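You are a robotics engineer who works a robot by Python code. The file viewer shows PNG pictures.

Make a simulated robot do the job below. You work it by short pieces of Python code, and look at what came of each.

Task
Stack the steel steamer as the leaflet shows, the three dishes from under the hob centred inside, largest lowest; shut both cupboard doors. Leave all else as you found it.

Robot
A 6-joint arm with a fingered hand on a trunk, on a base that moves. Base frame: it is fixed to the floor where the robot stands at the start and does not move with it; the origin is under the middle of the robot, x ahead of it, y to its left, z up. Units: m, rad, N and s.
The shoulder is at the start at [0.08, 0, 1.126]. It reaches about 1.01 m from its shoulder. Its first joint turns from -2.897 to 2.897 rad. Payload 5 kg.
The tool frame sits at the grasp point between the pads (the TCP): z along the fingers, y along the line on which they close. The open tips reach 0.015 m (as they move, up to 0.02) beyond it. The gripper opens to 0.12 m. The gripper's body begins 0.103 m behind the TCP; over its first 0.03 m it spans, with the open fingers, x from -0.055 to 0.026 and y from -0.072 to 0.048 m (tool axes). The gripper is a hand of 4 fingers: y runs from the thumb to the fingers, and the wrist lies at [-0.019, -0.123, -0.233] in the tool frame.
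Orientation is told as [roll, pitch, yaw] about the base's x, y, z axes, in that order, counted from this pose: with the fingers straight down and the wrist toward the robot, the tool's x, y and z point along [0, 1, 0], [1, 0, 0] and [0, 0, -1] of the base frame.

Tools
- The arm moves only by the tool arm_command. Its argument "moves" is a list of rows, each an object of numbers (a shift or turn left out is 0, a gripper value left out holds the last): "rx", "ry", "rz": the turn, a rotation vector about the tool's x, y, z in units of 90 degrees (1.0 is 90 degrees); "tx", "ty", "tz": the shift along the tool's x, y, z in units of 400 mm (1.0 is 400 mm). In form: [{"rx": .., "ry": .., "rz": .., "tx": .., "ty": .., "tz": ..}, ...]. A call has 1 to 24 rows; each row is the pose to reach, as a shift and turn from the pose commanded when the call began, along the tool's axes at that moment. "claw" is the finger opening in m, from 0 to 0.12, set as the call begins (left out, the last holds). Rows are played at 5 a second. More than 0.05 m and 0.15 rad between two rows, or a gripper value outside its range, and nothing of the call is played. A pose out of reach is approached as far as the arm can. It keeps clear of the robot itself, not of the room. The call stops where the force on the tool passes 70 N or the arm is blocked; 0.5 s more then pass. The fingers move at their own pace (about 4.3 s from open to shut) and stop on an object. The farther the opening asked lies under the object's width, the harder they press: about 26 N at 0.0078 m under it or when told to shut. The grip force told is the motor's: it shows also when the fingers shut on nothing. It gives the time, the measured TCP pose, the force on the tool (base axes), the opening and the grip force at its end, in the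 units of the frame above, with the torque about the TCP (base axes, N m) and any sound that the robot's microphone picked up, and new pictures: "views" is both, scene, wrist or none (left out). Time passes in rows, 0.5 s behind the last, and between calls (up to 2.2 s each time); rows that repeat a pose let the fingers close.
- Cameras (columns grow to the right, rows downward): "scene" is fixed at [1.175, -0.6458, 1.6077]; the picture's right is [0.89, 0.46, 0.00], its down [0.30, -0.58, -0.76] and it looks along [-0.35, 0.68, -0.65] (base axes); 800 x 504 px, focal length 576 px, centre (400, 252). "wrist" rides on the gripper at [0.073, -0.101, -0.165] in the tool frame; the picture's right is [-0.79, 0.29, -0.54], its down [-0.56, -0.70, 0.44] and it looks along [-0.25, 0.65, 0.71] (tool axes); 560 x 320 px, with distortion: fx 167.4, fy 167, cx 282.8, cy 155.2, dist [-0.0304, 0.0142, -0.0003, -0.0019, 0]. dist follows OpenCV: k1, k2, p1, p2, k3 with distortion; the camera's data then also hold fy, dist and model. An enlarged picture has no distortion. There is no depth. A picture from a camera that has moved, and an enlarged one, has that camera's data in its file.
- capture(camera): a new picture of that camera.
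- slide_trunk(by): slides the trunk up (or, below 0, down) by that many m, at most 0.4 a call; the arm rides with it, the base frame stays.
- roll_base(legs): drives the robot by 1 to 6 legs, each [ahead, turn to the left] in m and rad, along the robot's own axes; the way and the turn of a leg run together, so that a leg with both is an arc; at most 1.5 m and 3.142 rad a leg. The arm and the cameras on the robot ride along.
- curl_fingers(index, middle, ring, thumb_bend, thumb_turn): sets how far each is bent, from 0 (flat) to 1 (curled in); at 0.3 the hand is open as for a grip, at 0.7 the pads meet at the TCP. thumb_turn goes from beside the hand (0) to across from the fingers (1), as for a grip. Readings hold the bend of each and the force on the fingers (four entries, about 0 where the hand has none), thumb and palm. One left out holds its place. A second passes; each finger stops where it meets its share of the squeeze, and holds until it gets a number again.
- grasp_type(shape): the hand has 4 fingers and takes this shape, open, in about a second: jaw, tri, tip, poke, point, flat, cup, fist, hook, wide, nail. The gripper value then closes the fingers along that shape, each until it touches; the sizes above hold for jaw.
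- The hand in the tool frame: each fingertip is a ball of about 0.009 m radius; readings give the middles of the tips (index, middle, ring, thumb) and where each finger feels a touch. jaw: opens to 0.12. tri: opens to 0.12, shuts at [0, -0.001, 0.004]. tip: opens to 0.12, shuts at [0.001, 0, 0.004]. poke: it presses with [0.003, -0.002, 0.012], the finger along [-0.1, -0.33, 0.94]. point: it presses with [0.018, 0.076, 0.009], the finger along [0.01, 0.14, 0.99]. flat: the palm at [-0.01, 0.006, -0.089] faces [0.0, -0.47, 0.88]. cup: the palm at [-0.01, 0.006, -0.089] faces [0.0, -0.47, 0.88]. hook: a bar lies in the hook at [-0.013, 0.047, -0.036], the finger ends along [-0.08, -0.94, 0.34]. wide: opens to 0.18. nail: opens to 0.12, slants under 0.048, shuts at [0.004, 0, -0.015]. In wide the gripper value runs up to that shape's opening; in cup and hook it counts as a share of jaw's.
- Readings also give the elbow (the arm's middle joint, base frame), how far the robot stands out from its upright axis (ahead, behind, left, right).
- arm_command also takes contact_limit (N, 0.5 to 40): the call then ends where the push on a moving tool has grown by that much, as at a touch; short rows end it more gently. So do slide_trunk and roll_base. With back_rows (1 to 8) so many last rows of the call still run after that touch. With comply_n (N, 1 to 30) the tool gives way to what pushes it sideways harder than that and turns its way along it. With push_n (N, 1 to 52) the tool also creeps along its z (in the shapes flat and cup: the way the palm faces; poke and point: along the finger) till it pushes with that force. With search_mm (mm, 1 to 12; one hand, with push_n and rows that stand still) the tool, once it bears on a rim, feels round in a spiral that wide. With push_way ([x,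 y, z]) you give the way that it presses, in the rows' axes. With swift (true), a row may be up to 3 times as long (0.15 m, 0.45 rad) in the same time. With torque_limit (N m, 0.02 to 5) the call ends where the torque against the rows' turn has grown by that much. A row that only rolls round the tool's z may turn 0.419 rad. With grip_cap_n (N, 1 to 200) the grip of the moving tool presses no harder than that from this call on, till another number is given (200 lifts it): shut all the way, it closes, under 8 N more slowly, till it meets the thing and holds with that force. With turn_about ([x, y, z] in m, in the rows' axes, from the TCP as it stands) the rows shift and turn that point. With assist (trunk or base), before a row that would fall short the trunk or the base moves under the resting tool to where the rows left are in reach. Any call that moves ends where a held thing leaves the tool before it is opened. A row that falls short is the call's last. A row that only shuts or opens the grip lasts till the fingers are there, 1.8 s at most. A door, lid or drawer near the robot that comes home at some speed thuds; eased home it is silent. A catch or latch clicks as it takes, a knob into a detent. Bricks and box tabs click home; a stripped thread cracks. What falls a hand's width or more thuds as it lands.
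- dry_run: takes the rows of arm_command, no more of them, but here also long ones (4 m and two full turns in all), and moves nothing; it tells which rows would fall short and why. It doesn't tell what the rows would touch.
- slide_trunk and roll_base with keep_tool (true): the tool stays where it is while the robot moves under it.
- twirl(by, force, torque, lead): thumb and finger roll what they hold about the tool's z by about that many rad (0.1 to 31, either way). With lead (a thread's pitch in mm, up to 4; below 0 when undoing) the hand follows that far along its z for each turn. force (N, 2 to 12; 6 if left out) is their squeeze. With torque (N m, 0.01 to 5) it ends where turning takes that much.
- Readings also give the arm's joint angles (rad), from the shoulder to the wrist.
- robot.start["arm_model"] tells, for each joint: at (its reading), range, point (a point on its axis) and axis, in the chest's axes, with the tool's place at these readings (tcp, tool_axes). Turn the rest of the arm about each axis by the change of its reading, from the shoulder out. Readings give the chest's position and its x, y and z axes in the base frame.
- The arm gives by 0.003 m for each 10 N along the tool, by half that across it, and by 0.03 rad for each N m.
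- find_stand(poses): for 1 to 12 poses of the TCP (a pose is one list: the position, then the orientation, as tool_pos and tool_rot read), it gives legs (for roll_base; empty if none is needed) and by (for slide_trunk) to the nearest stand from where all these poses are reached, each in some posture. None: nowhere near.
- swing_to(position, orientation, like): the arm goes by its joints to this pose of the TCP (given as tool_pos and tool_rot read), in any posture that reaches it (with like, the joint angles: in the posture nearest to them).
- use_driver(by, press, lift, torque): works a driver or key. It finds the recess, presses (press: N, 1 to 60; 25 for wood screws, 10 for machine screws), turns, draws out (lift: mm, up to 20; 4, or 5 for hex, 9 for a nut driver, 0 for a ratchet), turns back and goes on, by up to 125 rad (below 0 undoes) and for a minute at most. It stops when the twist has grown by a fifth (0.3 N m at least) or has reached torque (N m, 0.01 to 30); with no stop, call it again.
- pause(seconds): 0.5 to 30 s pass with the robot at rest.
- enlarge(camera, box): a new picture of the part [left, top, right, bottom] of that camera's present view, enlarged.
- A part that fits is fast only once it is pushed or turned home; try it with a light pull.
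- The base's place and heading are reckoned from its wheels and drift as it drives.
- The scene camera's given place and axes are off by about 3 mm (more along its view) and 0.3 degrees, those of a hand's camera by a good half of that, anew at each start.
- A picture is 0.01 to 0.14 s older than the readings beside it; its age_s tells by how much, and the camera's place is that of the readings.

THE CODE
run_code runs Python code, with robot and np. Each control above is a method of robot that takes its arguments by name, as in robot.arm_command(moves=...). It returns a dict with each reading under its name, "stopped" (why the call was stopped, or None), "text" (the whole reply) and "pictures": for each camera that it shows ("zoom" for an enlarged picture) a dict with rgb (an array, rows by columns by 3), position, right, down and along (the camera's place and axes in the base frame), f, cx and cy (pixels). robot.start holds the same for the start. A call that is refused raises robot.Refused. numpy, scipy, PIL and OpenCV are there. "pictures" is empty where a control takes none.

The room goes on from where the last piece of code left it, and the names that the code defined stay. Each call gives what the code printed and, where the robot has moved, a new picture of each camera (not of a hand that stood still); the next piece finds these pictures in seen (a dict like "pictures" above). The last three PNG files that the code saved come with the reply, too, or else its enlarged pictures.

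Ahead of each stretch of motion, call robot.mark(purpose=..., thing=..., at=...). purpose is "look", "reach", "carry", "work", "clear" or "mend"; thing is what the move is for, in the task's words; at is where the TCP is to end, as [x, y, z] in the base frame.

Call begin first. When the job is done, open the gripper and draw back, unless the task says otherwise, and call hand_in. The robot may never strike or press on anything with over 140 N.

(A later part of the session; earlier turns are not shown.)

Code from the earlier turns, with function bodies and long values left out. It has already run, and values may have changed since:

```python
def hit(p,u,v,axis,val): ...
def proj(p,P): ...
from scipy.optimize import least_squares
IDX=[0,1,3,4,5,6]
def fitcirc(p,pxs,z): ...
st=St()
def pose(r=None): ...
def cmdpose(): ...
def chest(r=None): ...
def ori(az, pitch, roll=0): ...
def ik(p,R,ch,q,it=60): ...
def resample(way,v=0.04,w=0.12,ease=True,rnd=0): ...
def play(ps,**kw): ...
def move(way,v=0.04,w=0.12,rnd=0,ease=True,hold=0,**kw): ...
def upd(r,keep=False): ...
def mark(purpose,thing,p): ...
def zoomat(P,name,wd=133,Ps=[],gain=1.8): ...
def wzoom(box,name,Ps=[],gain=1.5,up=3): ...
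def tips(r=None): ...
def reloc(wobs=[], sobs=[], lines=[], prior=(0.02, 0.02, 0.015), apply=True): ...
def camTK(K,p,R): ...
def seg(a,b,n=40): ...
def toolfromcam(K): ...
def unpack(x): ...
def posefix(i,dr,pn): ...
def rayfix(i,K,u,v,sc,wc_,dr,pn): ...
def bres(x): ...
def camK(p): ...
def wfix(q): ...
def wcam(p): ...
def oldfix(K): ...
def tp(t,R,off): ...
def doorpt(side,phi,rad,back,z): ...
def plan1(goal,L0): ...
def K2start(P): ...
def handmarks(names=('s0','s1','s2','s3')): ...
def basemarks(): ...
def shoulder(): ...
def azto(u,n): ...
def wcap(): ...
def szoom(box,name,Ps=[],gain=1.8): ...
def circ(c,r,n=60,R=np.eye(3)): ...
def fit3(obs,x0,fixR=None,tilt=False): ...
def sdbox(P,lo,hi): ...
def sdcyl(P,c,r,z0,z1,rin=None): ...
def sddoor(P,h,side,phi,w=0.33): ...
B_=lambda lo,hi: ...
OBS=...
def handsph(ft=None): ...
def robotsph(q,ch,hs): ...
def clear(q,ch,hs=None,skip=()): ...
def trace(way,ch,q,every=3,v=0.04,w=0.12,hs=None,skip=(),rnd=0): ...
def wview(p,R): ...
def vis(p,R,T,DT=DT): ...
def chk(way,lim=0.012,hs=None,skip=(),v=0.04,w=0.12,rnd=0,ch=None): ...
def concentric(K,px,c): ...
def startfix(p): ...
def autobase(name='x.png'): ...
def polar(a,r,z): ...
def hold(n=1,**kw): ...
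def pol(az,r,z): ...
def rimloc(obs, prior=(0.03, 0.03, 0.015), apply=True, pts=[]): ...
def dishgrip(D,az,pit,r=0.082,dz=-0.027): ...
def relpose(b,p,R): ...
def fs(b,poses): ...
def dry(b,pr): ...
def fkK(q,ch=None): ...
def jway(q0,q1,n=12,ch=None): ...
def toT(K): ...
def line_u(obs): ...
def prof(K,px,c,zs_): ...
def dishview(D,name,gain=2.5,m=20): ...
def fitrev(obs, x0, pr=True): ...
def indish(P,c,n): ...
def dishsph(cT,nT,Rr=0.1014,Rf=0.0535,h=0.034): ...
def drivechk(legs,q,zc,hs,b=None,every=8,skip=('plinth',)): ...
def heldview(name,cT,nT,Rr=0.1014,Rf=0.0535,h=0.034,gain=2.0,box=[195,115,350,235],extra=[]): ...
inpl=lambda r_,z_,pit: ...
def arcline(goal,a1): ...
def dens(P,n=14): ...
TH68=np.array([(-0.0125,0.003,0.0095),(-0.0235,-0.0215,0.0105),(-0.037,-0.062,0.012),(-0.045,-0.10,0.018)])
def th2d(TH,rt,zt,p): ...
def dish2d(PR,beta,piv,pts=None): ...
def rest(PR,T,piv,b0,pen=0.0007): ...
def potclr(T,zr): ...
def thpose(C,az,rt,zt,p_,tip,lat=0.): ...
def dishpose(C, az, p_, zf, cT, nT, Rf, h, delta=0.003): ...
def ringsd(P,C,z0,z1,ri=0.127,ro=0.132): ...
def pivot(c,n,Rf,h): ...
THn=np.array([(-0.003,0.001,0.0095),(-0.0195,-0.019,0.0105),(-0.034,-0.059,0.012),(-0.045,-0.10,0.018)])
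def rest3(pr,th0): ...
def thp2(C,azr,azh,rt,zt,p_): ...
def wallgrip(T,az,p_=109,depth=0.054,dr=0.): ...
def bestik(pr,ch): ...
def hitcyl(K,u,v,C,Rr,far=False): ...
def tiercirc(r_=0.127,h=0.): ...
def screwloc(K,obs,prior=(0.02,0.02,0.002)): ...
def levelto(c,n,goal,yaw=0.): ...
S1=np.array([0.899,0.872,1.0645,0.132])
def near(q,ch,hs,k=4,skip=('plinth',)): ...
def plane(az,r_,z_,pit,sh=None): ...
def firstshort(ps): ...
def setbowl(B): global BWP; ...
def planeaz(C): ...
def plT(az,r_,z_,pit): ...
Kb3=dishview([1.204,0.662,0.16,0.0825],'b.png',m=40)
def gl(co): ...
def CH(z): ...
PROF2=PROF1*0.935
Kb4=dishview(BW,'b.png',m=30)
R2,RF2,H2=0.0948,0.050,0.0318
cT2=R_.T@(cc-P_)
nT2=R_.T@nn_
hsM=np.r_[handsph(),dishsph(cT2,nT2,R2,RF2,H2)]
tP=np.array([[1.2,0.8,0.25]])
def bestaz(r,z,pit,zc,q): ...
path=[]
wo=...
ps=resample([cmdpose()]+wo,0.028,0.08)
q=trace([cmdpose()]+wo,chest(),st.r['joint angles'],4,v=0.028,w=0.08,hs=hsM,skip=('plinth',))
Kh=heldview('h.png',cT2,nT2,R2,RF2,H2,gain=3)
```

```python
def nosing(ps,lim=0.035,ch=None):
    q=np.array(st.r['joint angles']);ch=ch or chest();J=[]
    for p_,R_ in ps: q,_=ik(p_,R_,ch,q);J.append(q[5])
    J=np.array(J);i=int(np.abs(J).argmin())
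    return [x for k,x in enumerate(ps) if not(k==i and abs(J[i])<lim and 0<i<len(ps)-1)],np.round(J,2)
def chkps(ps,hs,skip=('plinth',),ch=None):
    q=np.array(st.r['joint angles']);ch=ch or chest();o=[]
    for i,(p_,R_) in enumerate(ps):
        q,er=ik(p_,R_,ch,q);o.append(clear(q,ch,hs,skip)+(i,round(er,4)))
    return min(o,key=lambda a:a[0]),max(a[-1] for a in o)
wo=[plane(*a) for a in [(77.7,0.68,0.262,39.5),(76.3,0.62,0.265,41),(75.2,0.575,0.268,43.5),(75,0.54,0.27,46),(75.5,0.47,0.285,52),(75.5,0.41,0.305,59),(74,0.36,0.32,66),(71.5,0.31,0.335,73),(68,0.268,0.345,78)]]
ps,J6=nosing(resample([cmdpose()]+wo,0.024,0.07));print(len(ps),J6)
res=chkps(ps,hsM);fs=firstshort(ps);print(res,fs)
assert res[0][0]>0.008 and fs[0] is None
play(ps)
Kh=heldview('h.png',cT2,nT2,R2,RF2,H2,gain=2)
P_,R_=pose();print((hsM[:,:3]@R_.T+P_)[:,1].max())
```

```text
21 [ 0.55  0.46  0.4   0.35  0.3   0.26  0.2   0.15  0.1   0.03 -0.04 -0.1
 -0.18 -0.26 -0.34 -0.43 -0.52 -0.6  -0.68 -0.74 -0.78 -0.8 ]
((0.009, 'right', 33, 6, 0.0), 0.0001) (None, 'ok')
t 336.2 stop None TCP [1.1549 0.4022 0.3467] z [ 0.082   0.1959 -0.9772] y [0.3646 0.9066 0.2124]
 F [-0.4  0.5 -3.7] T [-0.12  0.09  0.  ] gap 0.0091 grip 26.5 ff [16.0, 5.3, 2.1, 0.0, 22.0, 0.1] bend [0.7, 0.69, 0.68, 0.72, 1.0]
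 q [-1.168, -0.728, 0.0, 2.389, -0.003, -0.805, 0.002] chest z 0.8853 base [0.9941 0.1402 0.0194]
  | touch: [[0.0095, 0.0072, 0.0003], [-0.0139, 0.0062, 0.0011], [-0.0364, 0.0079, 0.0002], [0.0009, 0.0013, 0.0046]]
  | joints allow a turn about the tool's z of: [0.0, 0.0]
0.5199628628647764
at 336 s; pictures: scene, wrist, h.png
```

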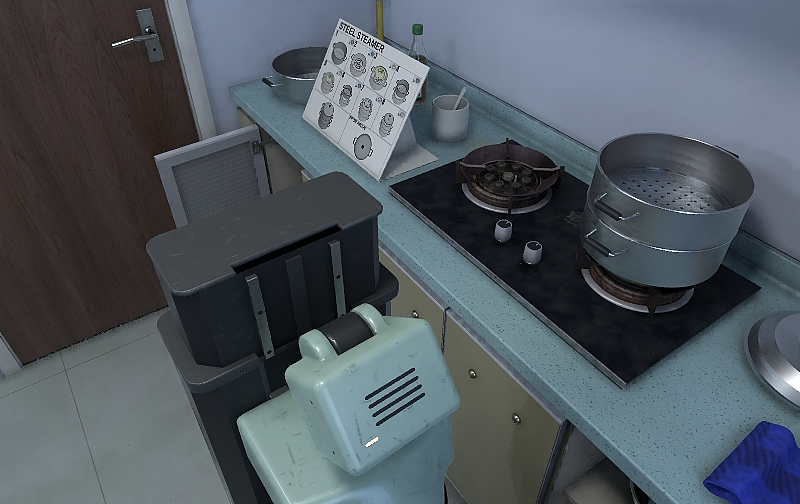

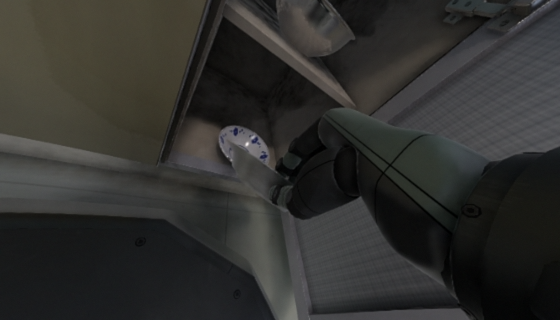

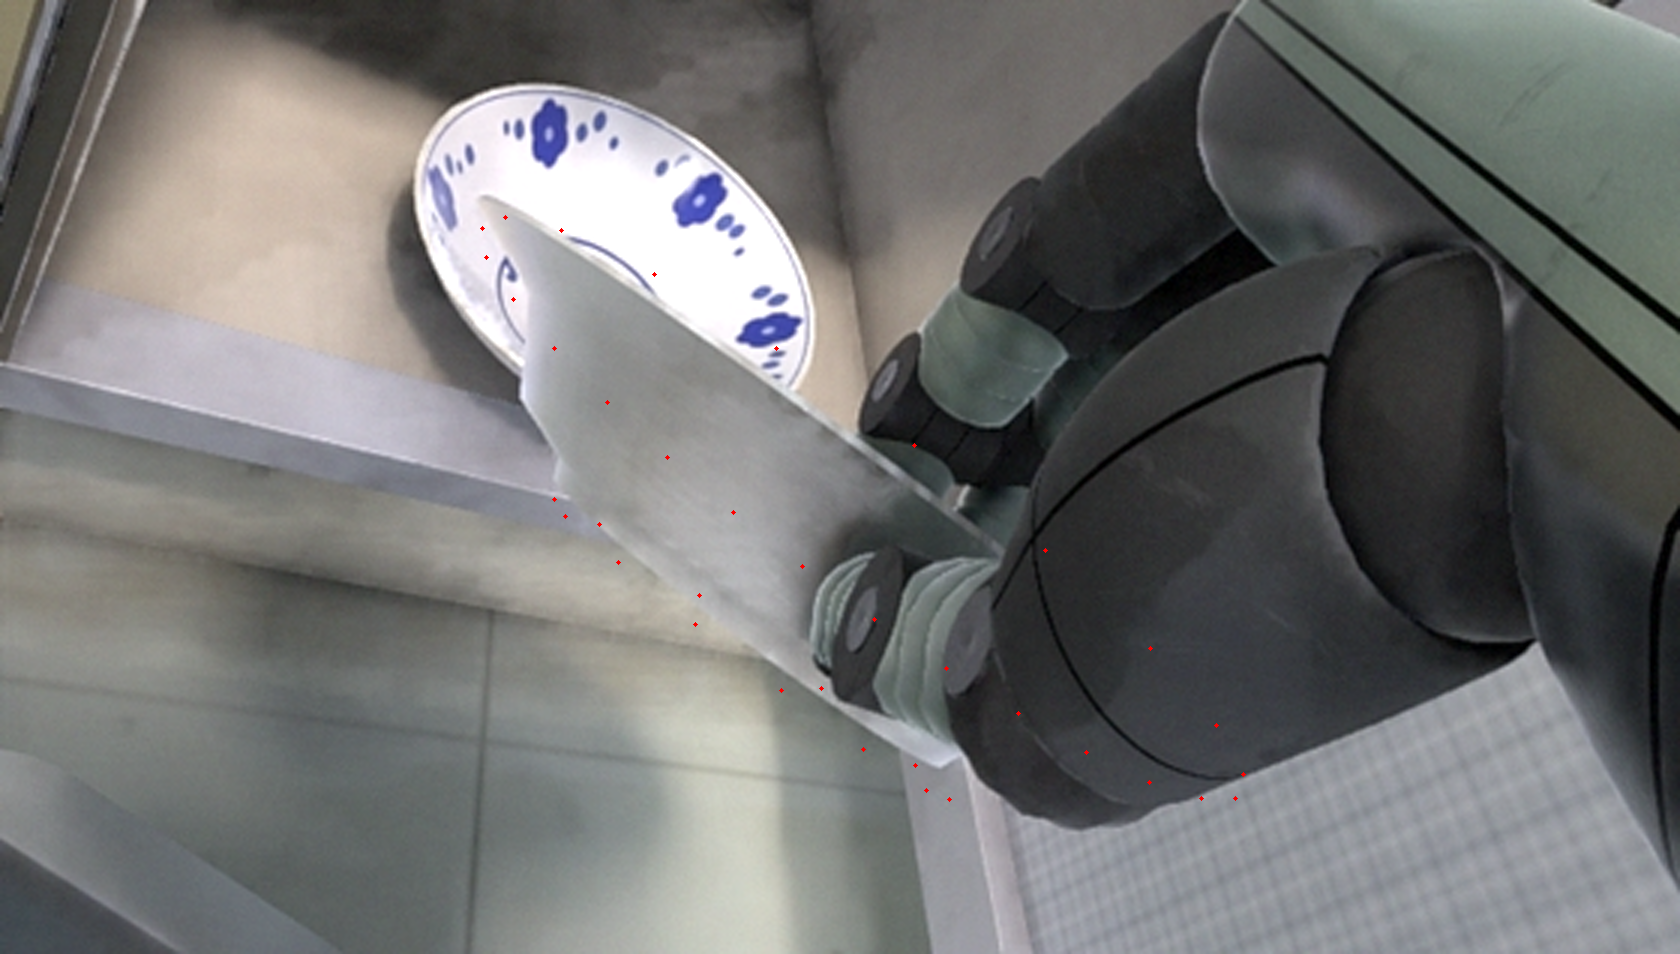

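```python
pr=np.array([(476,200),(487,196),(560,237),(650,293),(790,388),(860,436),(1003,545)])/3
pf=np.array([(554,487),(943,767),(650,568),(750,645),(850,716)])/3
P_,R_=pose();n0=R_@np.array([-0.1,0.85,-0.52])
cc,nn_=fitrev([(Kh,pr,R2+0.0005,0),(Kh,pf,RF2,-H2)],[*(P_+R_@[-0.009,0.053,0.059]),n0[0]/n0[2],n0[1]/n0[2]])
cT3=R_.T@(cc-P_);nT3=R_.T@nn_;print(cT3,nT3,np.degrees(np.arctan2(-nT3[2],nT3[1])))
print(indish(tips(),cc,nn_))
hsM3=np.r_[handsph(),dishsph(cT3,nT3,R2,RF2,H2)]
print((hsM3[:,:3]@R_.T+P_)[:,1].max())
q=np.array(st.r['joint angles'])
for a in [(66,0.25,0.345,78),(66,0.25,0.345,80),(65,0.245,0.35,79),(64,0.25,0.35,79)]:
    g=plane(*a);q,er=ik(*g,chest(),q);W=hsM3[:,:3]@g[1].T+g[0]
    print(' ',a,np.round(q[IDX][[0,1,2,4]],2),round(er,3),near(q,chest(),hsM3,3),'maxn',round(W[:,1].max(),3),round(W[:,2].min(),3),firstshort(resample([cmdpose(),g],0.01)))
```

```text
centre [1.169  0.4414 0.3285] tilt 40.2 toward 67 rms mm 0.65 sd [0.0013 0.0019 0.0021 0.0055 0.0094]
[0.0017 0.0368 0.0266] [-0.019   0.7924 -0.6098] 37.580034319154535
[[ 0.0338 -0.0057]
 [ 0.0373 -0.0038]
 [ 0.0505  0.0003]
 [ 0.0454 -0.0184]]
0.5177578110076488
  (66, 0.25, 0.345, 78) [-1.13 -0.78  2.4  -0.76] 0.0 ([(0.071, 'doorC', 33), (0.091, 'mid', 43), (0.104, 'hingeC', 36)], 'base', 0.029) maxn 0.498 0.265 (None, 'ok')
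  (66, 0.25, 0.345, 80) [-1.13 -0.76  2.41 -0.83] 0.0 ([(0.071, 'doorC', 33), (0.092, 'mid', 43), (0.105, 'hingeC', 36)], 'base', 0.026) maxn 0.496 0.261 (None, 'ok')
  (65, 0.245, 0.35, 79) [-1.11 -0.79  2.43 -0.8 ] 0.0 ([(0.069, 'doorC', 33), (0.098, 'mid', 43), (0.108, 'hingeC', 36)], 'base', 0.029) maxn 0.491 0.268 (None, 'ok')
  (64, 0.25, 0.35, 79) [-1.09 -0.77  2.42 -0.81] 0.0 ([(0.062, 'doorC', 33), (0.1, 'mid', 43), (0.103, 'hingeC', 36)], 'base', 0.033) maxn 0.494 0.268 (None, 'ok')
at 336 s; pictures: scene, wrist
```

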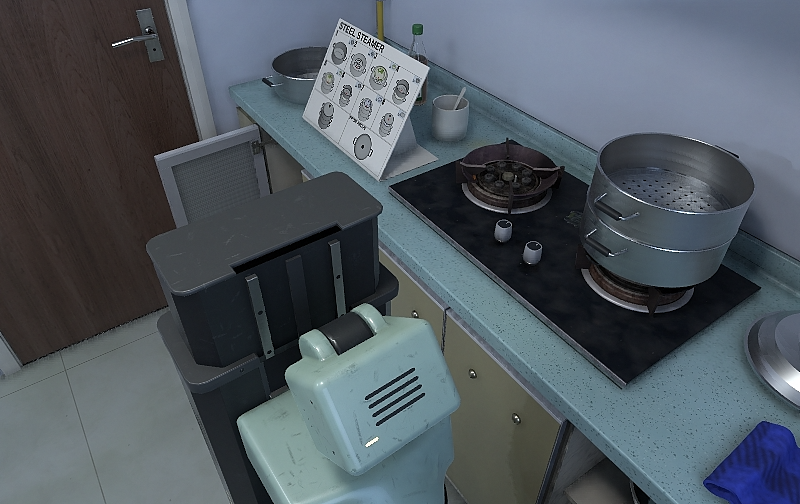

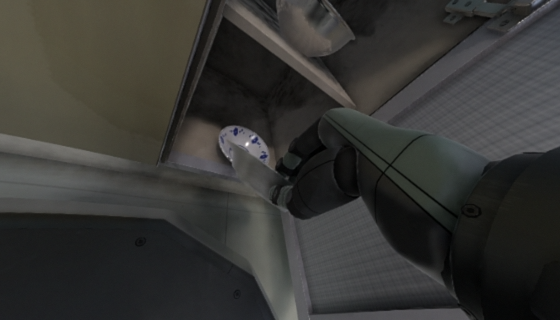

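```python
move([plane(66,0.248,0.345,80)],v=0.015)
upd(robot.slide_trunk(by=0.4))
def fitheld(K,pr,pf,Rr,Rf,h,cT0,nT0,tipd):
    P_,R_=pose();KT=toT(K);ft=np.array(st.r['fingertips']);t=np.linspace(0,2*np.pi,361)
    def unp(x): n=np.array([x[3],1,x[4]]);return x[:3],n/np.linalg.norm(n)
    def res(x):
        c,n=unp(x);a=np.cross(n,[1,0,0]);a/=np.linalg.norm(a);b=np.cross(n,a);e=[]
        for px,r_,h_ in ((pr,Rr,0),(pf,Rf,-h)):
            U=proj(KT,c+h_*n+r_*(np.outer(np.cos(t),a)+np.outer(np.sin(t),b)));sc_=np.linalg.norm(c-KT['position'])/K['f'];A=U[:-1];D=U[1:]-A
            for w in px:
                tt_=np.clip(((w-A)*D).sum(1)/(D*D).sum(1),0,1);dd=np.linalg.norm(A+tt_[:,None]*D-w,axis=1);i=dd.argmin();e.append(dd[i]*sc_*np.sign(D[i,0]*(w-A[i])[1]-D[i,1]*(w-A[i])[0])/0.0005)
        return np.r_[e,((indish(ft,c,n)-tipd)/0.0015).ravel()]
    s=least_squares(res,np.r_[cT0,nT0[0]/nT0[1],nT0[2]/nT0[1]],x_scale=[.01,.01,.01,.1,.1]);c,n=unp(s.x)
    print('cT',c,'nT',n,'level at',round(np.degrees(np.arctan2(-n[2],n[1])),1),'rms',round(float(np.sqrt(np.mean(s.fun**2))),2));return c,n
TIPD=np.array([[0.0692,-0.0051],[0.0703,-0.0025],[0.076,0.0033],[0.0787,-0.0197]])
Kh=heldview('h.png',cT2,nT2,R2,RF2,H2,gain=2)
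cT3,nT3=fitheld(Kh,pr,pf,R2+0.0005,RF2,H2,np.array([-0.009,0.053,0.059]),np.array([-0.05,0.83,-0.55]),TIPD)
hsM3=np.r_[handsph(),dishsph(cT3,nT3,R2,RF2,H2)];P_,R_=pose();print((hsM3[:,:3]@R_.T+P_)[:,1].max())
Kh=heldview('h.png',cT3,nT3,R2,RF2,H2,gain=2)
```

```text
t 337.1 stop None TCP [1.1558 0.3802 0.3455] z [ 0.0686  0.1654 -0.9838] y [0.397  0.9002 0.179 ]
 F [-0.4 -0.3 -3.7] T [-0.13  0.06 -0.01] gap 0.0091 grip 26.5 ff [15.7, 5.1, 2.2, 0.0, 21.6, 0.1] bend [0.7, 0.69, 0.68, 0.72, 1.0]
 q [-1.112, -0.77, 0.0, 2.417, 0.026, -0.822, -0.03] chest z 0.8853 base [0.9941 0.1402 0.0194]
  | touch: [[0.01, 0.007, 0.0009], [-0.014, 0.0058, 0.0011], [-0.0359, 0.0083, -0.0002], [0.001, 0.0008, 0.0035]]
  | joints allow a turn about the tool's z of: [0.0, 0.0]
t 342.4 stop None TCP [1.1553 0.3792 0.7455] z [ 0.0714  0.1599 -0.9846] y [0.3964 0.9012 0.1751]
 F [ 0.4  0.  -4. ] T [-0.13  0.06  0.02] gap 0.0079 grip 25.9 ff [16.7, 4.7, 2.4, 0.0, 22.5, 0.1] bend [0.7, 0.69, 0.67, 0.72, 1.0]
 q [-1.126, -0.768, 0.0, 2.414, 0.005, -0.824, -0.009] chest z 1.2856 base [0.9941 0.1402 0.0194]
  | touch: [[0.0098, 0.0072, 0.0008], [-0.0139, 0.006, 0.0009], [-0.0359, 0.0085, 0.0005], [0.0016, 0.0011, 0.005]]
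cT [-0.0058  0.0492  0.0592] nT [-0.0885  0.866  -0.4922] level at 29.6 rms 1.31
0.500883266459193
at 342 s; pictures: scene, wrist, h.png
```

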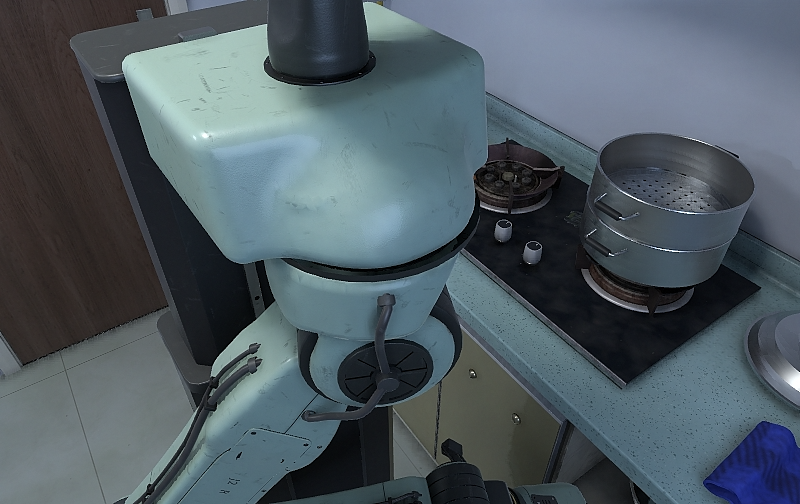

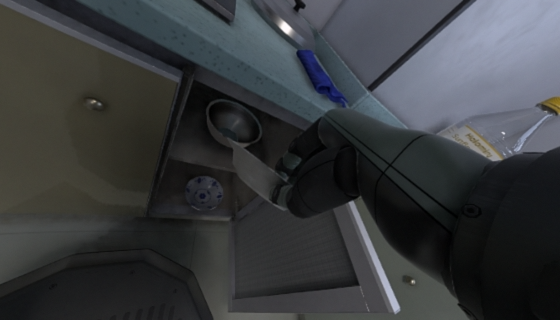

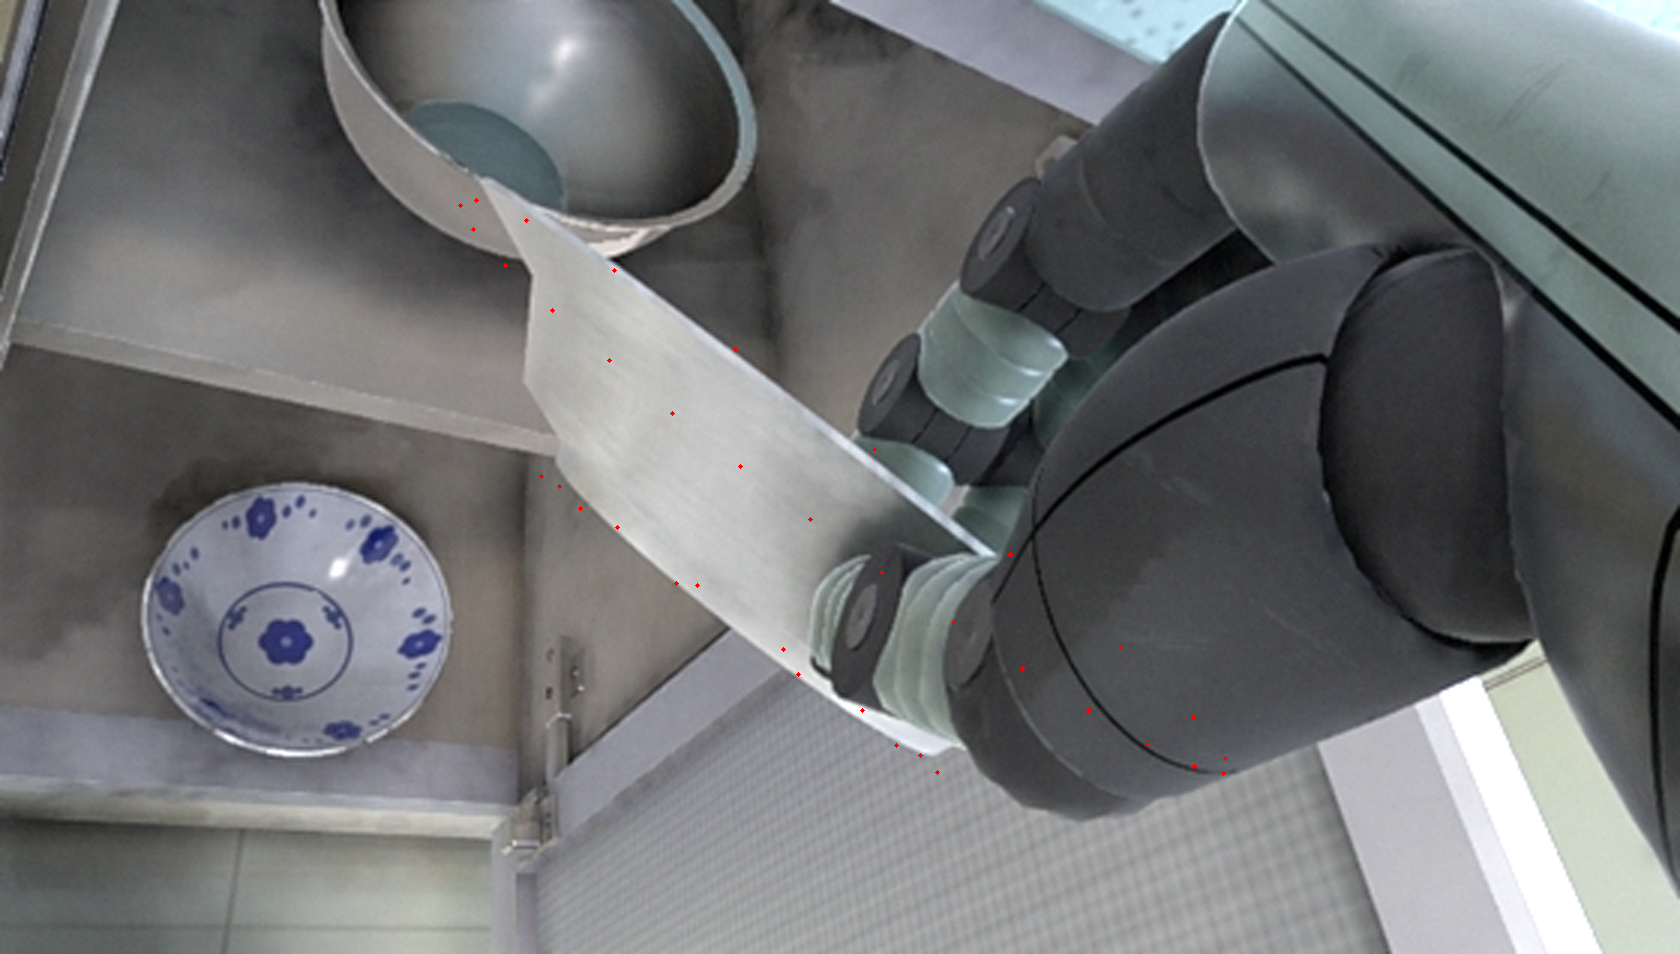

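```python
print(S1)
ZR,ZF=1.0645,0.973
for TH,nm in ((THn,'n'),(TH68,'68')):
  for rt,dz in ((0.06,0.065),(0.07,0.06),(0.08,0.055),(0.075,0.04),(0.08,0.03),(0.085,0.016),(0.095,0.021),(0.102,0.025),(0.105,0.032),(0.10,0.045)):
    for p_ in range(40,125):
        if potclr(th2d(TH,rt,ZF+dz,p_),ZR)>0.001 and th2d(TH,rt,ZF+dz,p_)[:,1].max()>ZR-0.01 and np.interp(ZR,th2d(TH,rt,ZF+dz,p_)[:,1],th2d(TH,rt,ZF+dz,p_)[:,0])<0.127: print(nm,rt,dz,p_);break
for be in (35,30,25,20,15,10,5,0): print(be,dish2d(PROF2,be,(-RF2,0),[[0.0787,-0.0197],[0.0948,0]]).round(4).tolist())
azP,rP=planeaz(S1);print(azP,rP)
for zc in (1.45,1.5,1.55):
    q=np.array([-1.77,0.5,0,1.5,0,-1.2,0.])
    for a in ((rP-0.08,1.15,45),(rP-0.065,1.05,55),(rP-0.10,1.0,105),(rP-0.10,1.0,110),(rP-0.09,1.09,100)):
        g=plane(azP,*a);q,er=ik(*g,CH(zc),q);print(zc,np.round(a,3),np.round(q[IDX],2),round(er,3))
```

```text
[0.899  0.872  1.0645 0.132 ]
n 0.06 0.065 60
n 0.07 0.06 69
n 0.08 0.055 79
n 0.075 0.04 83
n 0.08 0.03 90
n 0.085 0.016 97
n 0.095 0.021 103
n 0.102 0.025 108
n 0.105 0.032 110
n 0.1 0.045 103
68 0.06 0.065 53
68 0.07 0.06 62
68 0.08 0.055 72
68 0.075 0.04 76
68 0.08 0.03 83
68 0.085 0.016 91
68 0.095 0.021 96
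68 0.102 0.025 101
68 0.105 0.032 103
68 0.1 0.045 95
35 [[0.0485, 0.0837], [0.0504, 0.1091]]
30 [[0.0554, 0.0748], [0.0595, 0.0999]]
25 [[0.0616, 0.0654], [0.0678, 0.09]]
20 [[0.0668, 0.0554], [0.0752, 0.0794]]
15 [[0.0712, 0.045], [0.0817, 0.0682]]
10 [[0.0747, 0.0343], [0.0871, 0.0565]]
5 [[0.0772, 0.0233], [0.0915, 0.0443]]
0 [[0.0787, 0.0121], [0.0948, 0.0318]]
102.0104528028311 0.7479146397550683
1.45 [ 0.668  1.15  45.   ] [-1.76  0.2   2.    0.   -0.77 -0.  ] 0.0
1.45 [ 0.683  1.05  55.   ] [-1.76  0.21  1.8   0.   -0.75 -0.  ] 0.0
1.45 [  0.648   1.    105.   ] [-1.76  0.62  1.41 -0.   -1.65 -0.  ] 0.0
1.45 [  0.648   1.    110.   ] [-1.76  0.68  1.31 -0.   -1.69 -0.  ] 0.0
1.45 [  0.658   1.09  100.   ] [-1.76  0.68  1.56 -0.   -1.77 -0.  ] 0.0
1.5 [ 0.668  1.15  45.   ] [-1.76  0.15  1.91  0.   -0.63 -0.  ] 0.0
1.5 [ 0.683  1.05  55.   ] [-1.76  0.18  1.69  0.   -0.61 -0.  ] 0.0
1.5 [  0.648   1.    105.   ] [-1.76  0.58  1.33 -0.   -1.52 -0.  ] 0.0
1.5 [  0.648   1.    110.   ] [-1.76  0.65  1.22 -0.   -1.57 -0.  ] 0.0
1.5 [  0.658   1.09  100.   ] [-1.76  0.62  1.51 -0.   -1.66 -0.  ] 0.0
1.55 [ 0.668  1.15  45.   ] [-1.76  0.11  1.8   0.   -0.48 -0.  ] 0.0
1.55 [ 0.683  1.05  55.   ] [-1.76  0.17  1.56  0.   -0.47 -0.  ] 0.0
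1.55 [  0.648   1.    105.   ] [-1.76  0.56  1.22 -0.   -1.39 -0.  ] 0.0
1.55 [  0.648   1.    110.   ] [-1.76  0.63  1.11 -0.   -1.44 -0.  ] 0.0
1.55 [  0.658   1.09  100.   ] [-1.76  0.57  1.44 -0.   -1.54 -0.  ] 0.0
at 342 s; pictures: none, as the robot has not moved
```

```python
cTe=(cT2+cT3)/2;nTe=(nT2+nT3)/2;nTe/=np.linalg.norm(nTe)
gP=dishpose(S1,azP,60,ZF,cTe,nTe,RF2,H2,delta=-0.003);print(gP[0],planeaz(gP[0]))
wc=[plane(72,0.32,1.03,70),plane(88,0.46,1.16,60),plane(99,0.60,1.18,58),(gP[0]+[0,0,0.115],ori(azP,58))]
zc=1.50;dz=zc-chest()[0][2];s0=(cmdpose()[0]+[0,0,dz],cmdpose()[1])
q=trace([s0]+wc,CH(zc),st.r['joint angles'],3,v=0.03,w=0.09,hs=hsM,rnd=2)
```

```text
[0.9054 0.8227 1.057 ] (np.float64(102.33667693322235), np.float64(0.698453514147746))
0 [1.155 0.379 0.96 ] q [-1.14 -0.77  2.42 -0.01 -0.82  0.01] e 0.0 wr [1.11 0.22 1.17] (0.059, 'top', 39)
3 [1.152 0.434 1.01 ] q [-1.24 -0.69  2.47 -0.03 -0.84  0.04] e 0.0 wr [1.11 0.25 1.2 ] (0.092, 'top', 38)
6 [1.132 0.495 1.065] q [-1.35 -0.54  2.52 -0.04 -0.94  0.05] e 0.0 wr [1.1  0.29 1.23] (0.156, 'poth', 43)
9 [1.098 0.555 1.117] q [-1.46 -0.35  2.54 -0.04 -1.08  0.04] e 0.0 wr [1.09 0.34 1.27] (0.09, 'poth', 43)
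12 [1.058 0.616 1.156] q [-1.55 -0.16  2.48 -0.02 -1.15  0.02] e 0.0 wr [1.07 0.39 1.3 ] (0.038, 'pot', 40)
15 [1.006 0.681 1.172] q [-1.65  0.02  2.34 -0.02 -1.17  0.02] e 0.0 wr [1.04 0.46 1.31] (0.02, 'pot', 37)
18 [0.954 0.748 1.177] q [-1.71  0.18  2.14  0.   -1.11 -0.  ] e 0.0 wr [1.01 0.53 1.31] (0.039, 'pot', 35)
21 [0.911 0.814 1.173] q [-1.76  0.33  1.9  -0.01 -1.03  0.01] e 0.0 wr [0.98 0.6  1.31] (0.038, 'pot', 36)
22 [0.905 0.823 1.172] q [-1.77  0.35  1.87 -0.01 -1.01  0.01] e 0.0 wr [0.97 0.6  1.3 ] (0.032, 'pot', 37)
  min clearance (0.019, 'pot', 38, 14)
at 342 s; pictures: none, as the robot has not moved
```

```python
wc=[plane(72,0.32,1.055,70),plane(88,0.46,1.18,59),plane(99,0.60,1.195,57),(gP[0]+[0,0,0.115],ori(azP,58))]
zc=1.53;dz=zc-chest()[0][2];s0=(cmdpose()[0]+[0,0,dz],cmdpose()[1])
q=trace([s0]+wc,CH(zc),st.r['joint angles'],0,v=0.03,w=0.09,hs=hsM,rnd=2)
mark('carry','medium dish',gP[0])
upd(robot.slide_trunk(by=dz))
ps=resample([cmdpose()]+wc,0.03,0.09,rnd=2);res=chkps(ps,hsM);fs=firstshort(ps);print(res,fs)
assert res[0][0]>0.02 and fs[0] is None
play(ps)
Kh=heldview('h.png',cTe,nTe,R2,RF2,H2,gain=1.3)
P_,R_=pose()
Kw=wzoom([150,110,400,290],'w.png',circ(S1[:3],0.132),gain=1.3)
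Ks=szoom([580,50,780,260],'s.png',np.r_[circ(S1[:3],0.132),dishsph(cTe,nTe,R2,RF2,H2)[:,:3]@R_.T+P_,tips()],gain=1.4)
```

```text
21 [0.905 0.823 1.172] q [-1.77  0.32  1.82 -0.01 -0.93  0.01] e 0.0 wr [0.97 0.6  1.3 ] (0.032, 'pot', 37)
  min clearance (0.032, 'pot', 37, 21)
t 346.1 stop None TCP [1.1565 0.3804 0.9887] z [ 0.0714  0.1599 -0.9846] y [0.3964 0.9012 0.1751]
 F [ 0.3  0.1 -2.1] T [-0.1   0.07 -0.02] gap 0.0079 grip 25.8 ff [16.8, 3.9, 2.7, 0.1, 22.1, 0.1] bend [0.7, 0.69, 0.68, 0.72, 1.0]
 q [-1.126, -0.766, 0.0, 2.414, 0.007, -0.826, -0.009] chest z 1.5293 base [0.9941 0.1402 0.0194]
  | touch: [[0.0103, 0.0068, 0.0011], [-0.014, 0.0059, 0.0013], [-0.0371, 0.0067, 0.0012], [0.0005, 0.0016, 0.0049]]
((0.032, 'pot', 37, 20, 0.0), 0.0) (None, 'ok')
t 350.7 stop None TCP [0.9051 0.8238 1.1724] z [-0.1066  0.5204 -0.8473] y [-0.1747  0.8291  0.5312]
 F [ 0.9 -0.3 -2.6] T [-0.23 -0.06  0.  ] gap 0.0079 grip 25.8 ff [17.5, 4.1, 2.6, 0.1, 24.1, 0.0] bend [0.7, 0.69, 0.68, 0.72, 1.0]
 q [-1.765, 0.318, 0.0, 1.824, -0.014, -0.935, 0.009] chest z 1.5293 base [0.9941 0.1402 0.0194]
  | touch: [[0.0097, 0.0073, 0.0011], [-0.0147, 0.0054, 0.001], [-0.037, 0.0074, 0.0004], [0.0007, -0.0001, 0.005]]
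  | joints allow a turn about the tool's z of: [2.269, -2.443]
at 351 s; pictures: scene, wrist, h.png, w.png, s.png
```

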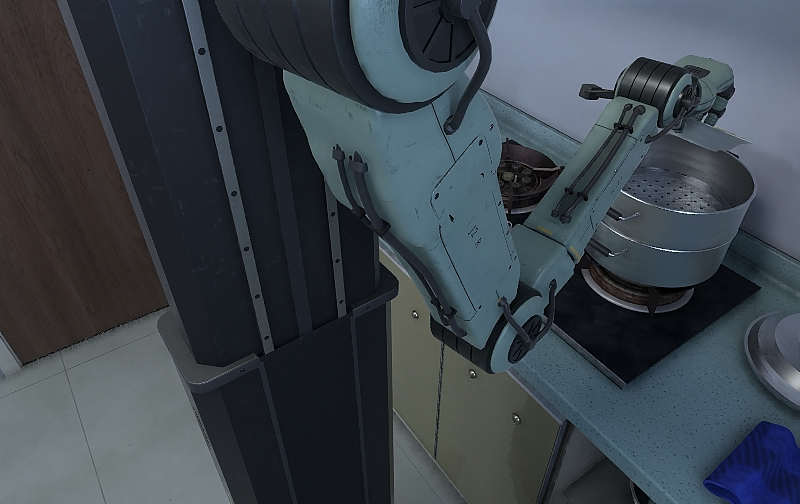

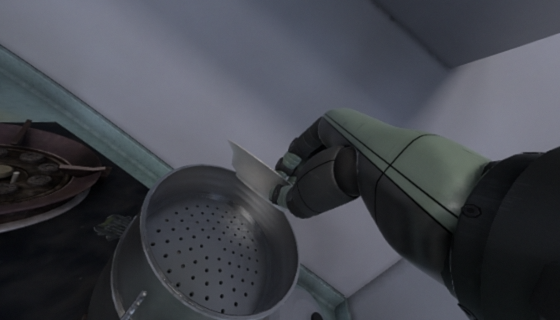

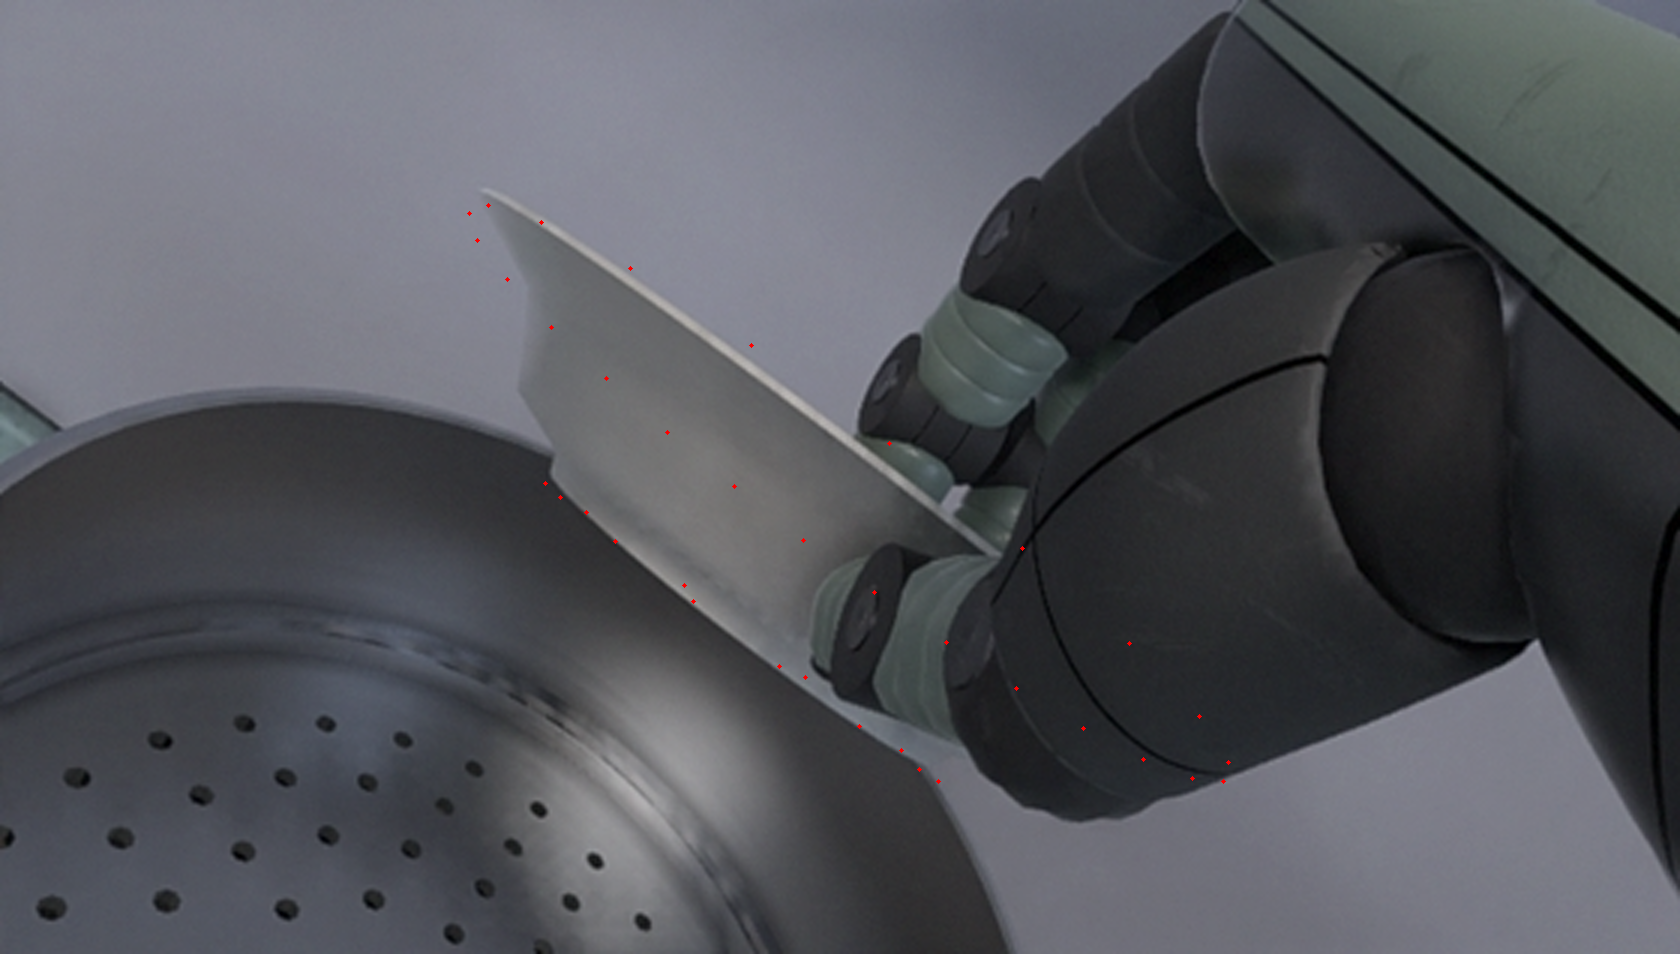

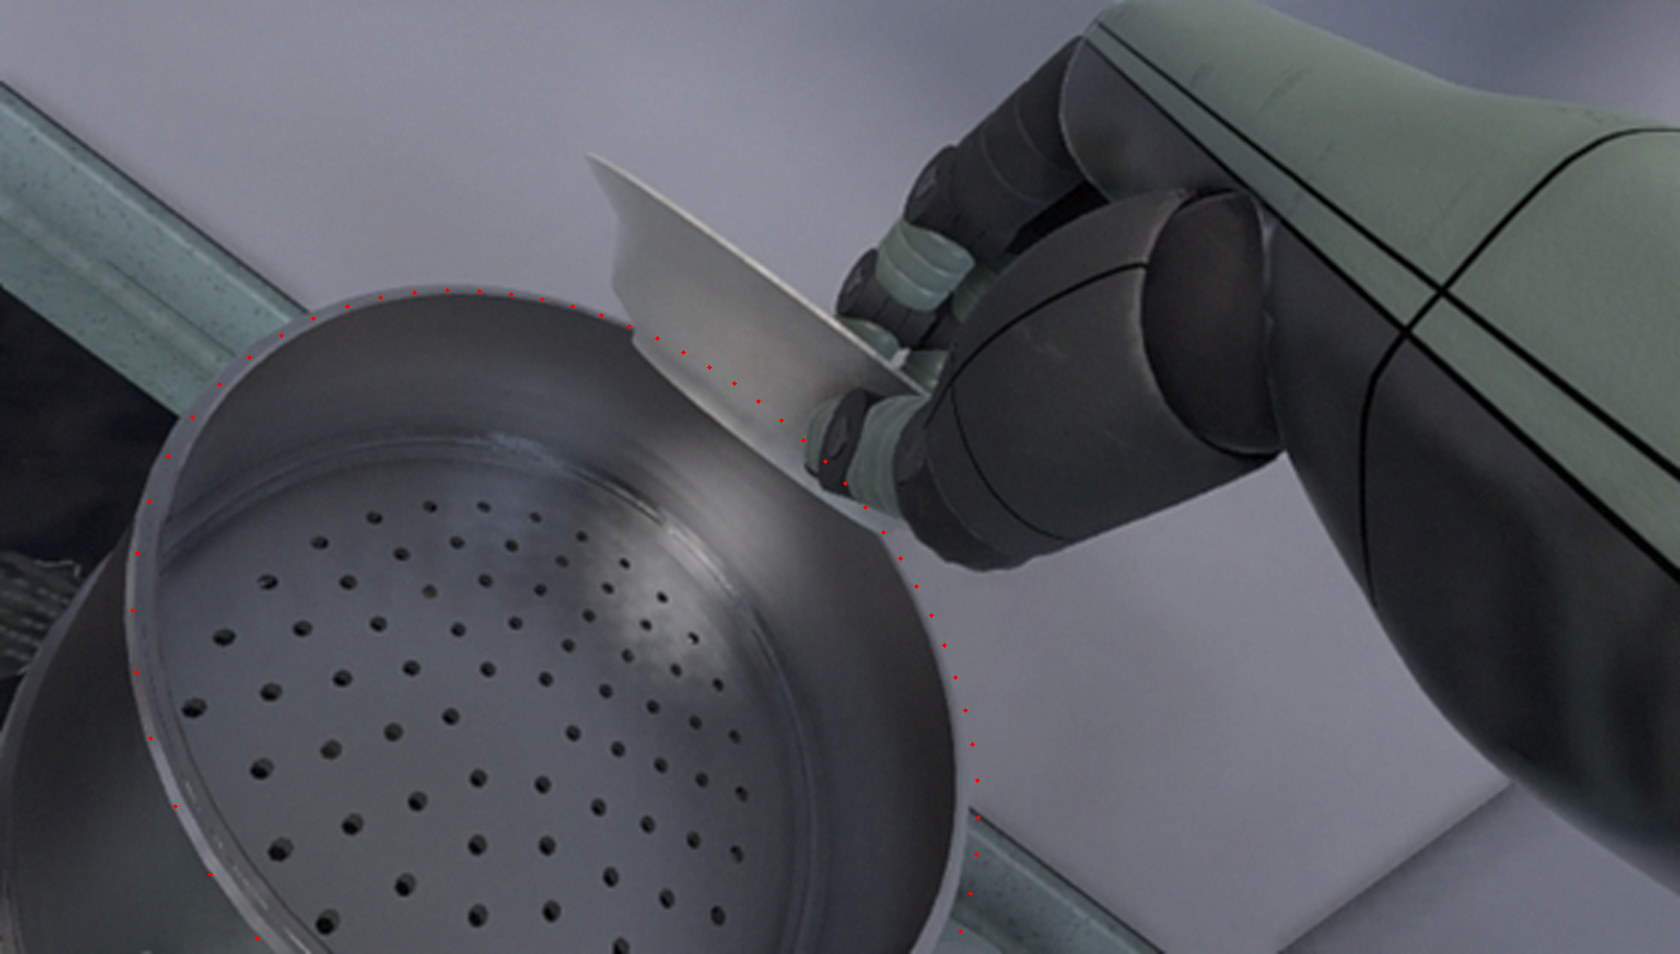

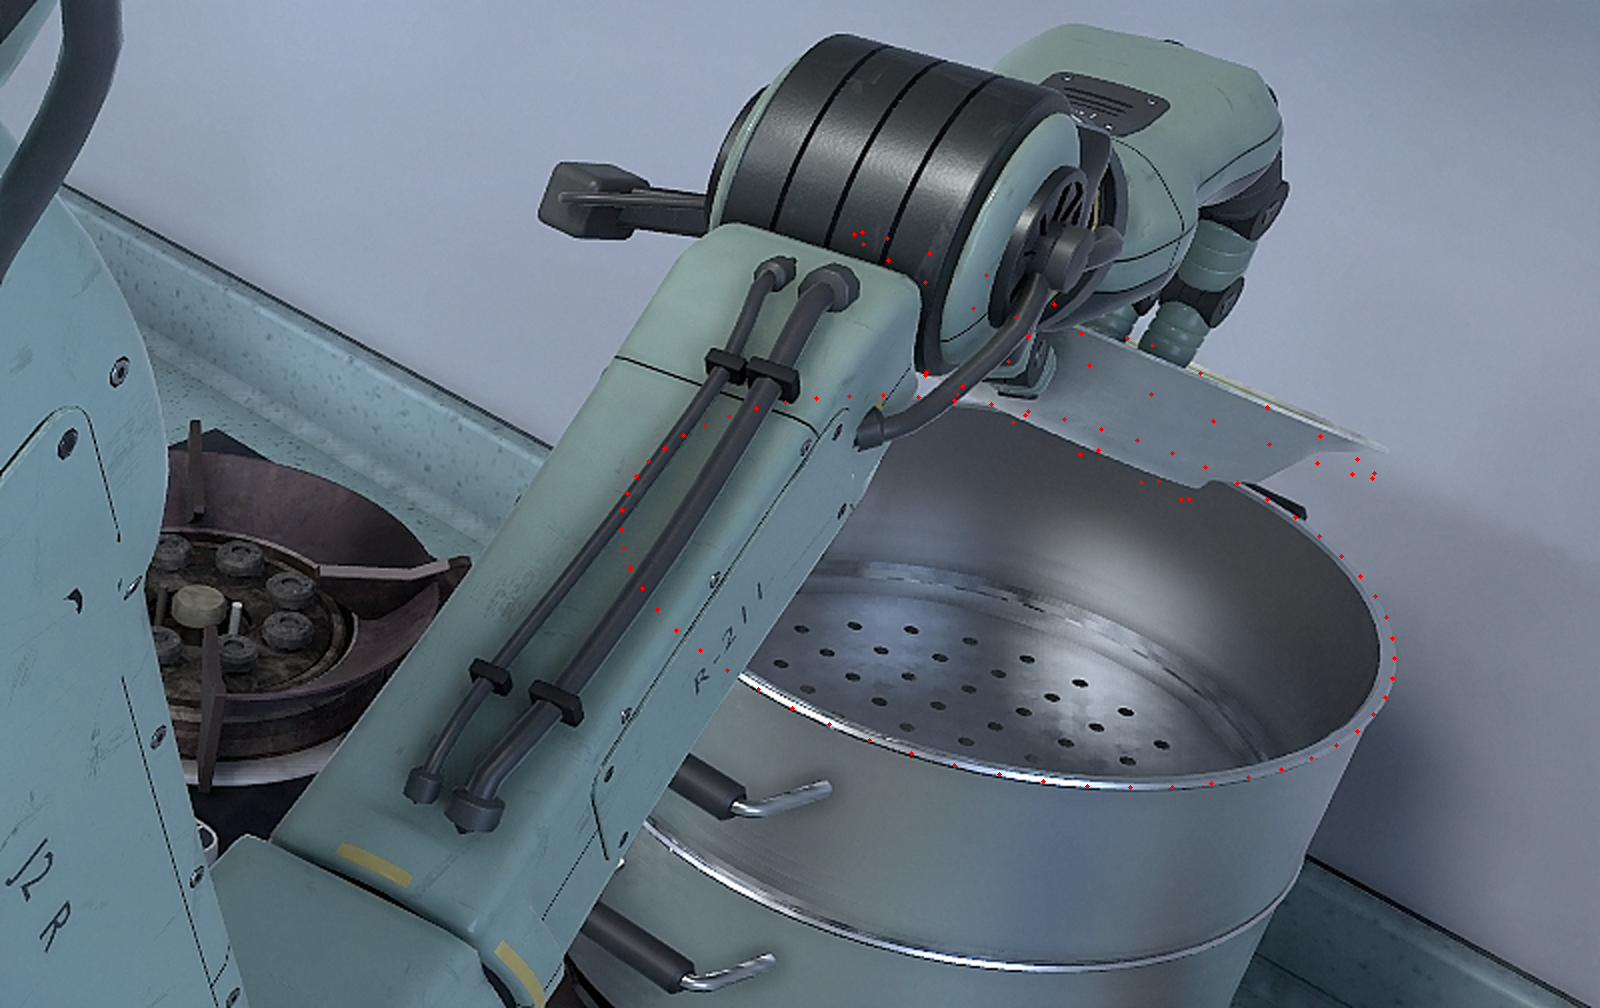

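```python
pr=np.array([(481,189),(560,236),(650,296),(750,364),(860,445),(995,552)])/3
pf=np.array([(551,477),(650,568),(750,643),(850,716),(915,758)])/3
cT4,nT4=fitheld(Kh,pr,pf,R2+0.0005,RF2,H2,cT3,nT3,TIPD)
prs=np.array([(1389,449),(1300,417),(1200,374),(1100,332)])/2;pfs=np.array([(1200,488),(1100,454),(1020,420)])/2
P_,R_=pose();n0=R_@nT4
cc,nn_=fitrev([(Kh,pr,R2+0.0005,0),(Kh,pf,RF2,-H2),(Ks,prs,R2+0.0005,0),(Ks,pfs,RF2,-H2)],[*(P_+R_@cT4),n0[0]/n0[2],n0[1]/n0[2]])
print(R_.T@(cc-P_),R_.T@nn_,indish(tips(),cc,nn_))
pw=np.array([(450,284),(340,302),(240,357),(165,450),(128,560),(127,660),(150,760),(200,865),(260,950),(560,297),(900,570),(950,690),(969,810),(955,910)])/3
print(fitcirc(Kw,pw,1.0645));fitrev([(Kw,pw,0.132,0)],[0.899,0.872,1.0645,0,0])
hol=np.array([(451,716),(478,778),(543,784),(573,733),(546,679),(488,669)])/3
print(fitcirc(Kw,hol,0.973))
print(pivot(cc,nn_,RF2,H2),pivot(P_+R_@cT4,R_@nT4,RF2,H2))
```

```text
cT [-0.0039  0.049   0.0601] nT [-0.0958  0.8573 -0.5057] level at 30.5 rms 0.89
centre [0.9009 0.8869 1.1548] tilt 25.8 toward 91 rms mm 1.18 sd [0.0005 0.0013 0.0007 0.0031 0.0021]
[-0.0088  0.0437  0.0482] [-0.0805  0.8407 -0.5355] [[ 0.057  -0.0041]
 [ 0.0557 -0.0009]
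 [ 0.0641  0.004 ]
 [ 0.0662 -0.0173]]
(array([0.8953, 0.872 ]), 0.131, 0.0011)
centre [0.8973 0.8723 1.0635] tilt 1.0 toward -20 rms mm 0.37 sd [0.0003 0.0004 0.0003 0.0034 0.0035]
(array([0.8961, 0.8795]), 0.0225, 0.0001)
(array([0.9002, 0.9181, 1.1044]), array([0.9014, 0.8681, 1.1044])) (array([0.8938, 0.9258, 1.096 ]), array([0.8941, 0.8758, 1.096 ]))
at 351 s; pictures: none, as the robot has not moved
```

```python
hs_=np.array([(802,629),(854,626),(911,629),(970,641),(1027,659),(1080,683),(1126,712),(1161,744)])/2
hw_=np.array([(193,708),(224,637),(267,581),(320,542),(374,517),(431,506),(484,506),(536,517),(582,537),(625,563),(662,597),(694,637),(718,684),(735,736),(741,793),(737,853),(718,915)])/3
for z in (0.973,0.977,0.981,0.985): print(z,fitcirc(Kw,hw_,z),fitcirc(Kw,hol,z),fitcirc(Ks,hs_,z))
prof(Ks,hs_,S1,(0.973,0.977,0.981,0.985))
```

```text
0.973 (array([0.896 , 0.8798]), 0.096, 0.0002) (array([0.8961, 0.8795]), 0.0225, 0.0001) (array([0.8947, 0.8829]), 0.0946, 0.0002)
0.977 (array([0.8956, 0.8764]), 0.0946, 0.0002) (array([0.8958, 0.8761]), 0.0221, 0.0001) (array([0.8975, 0.8773]), 0.094, 0.0002)
0.981 (array([0.8953, 0.873 ]), 0.0933, 0.0002) (array([0.8954, 0.8728]), 0.0218, 0.0001) (array([0.9003, 0.8716]), 0.0934, 0.0002)
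0.985 (array([0.8949, 0.8696]), 0.0919, 0.0002) (array([0.8951, 0.8694]), 0.0215, 0.0) (array([0.9031, 0.866 ]), 0.0928, 0.0002)
0.973 [0.1029, 0.1043, 0.1062, 0.1062, 0.106, 0.1054, 0.1043, 0.1026]
0.977 [0.0974, 0.098, 0.0994, 0.0993, 0.0993, 0.0991, 0.0988, 0.098]
0.981 [0.092, 0.0918, 0.0927, 0.0924, 0.0926, 0.0929, 0.0934, 0.0937]
0.985 [0.0868, 0.0857, 0.086, 0.0855, 0.0859, 0.0868, 0.0882, 0.0897]
at 351 s; pictures: none, as the robot has not moved
```

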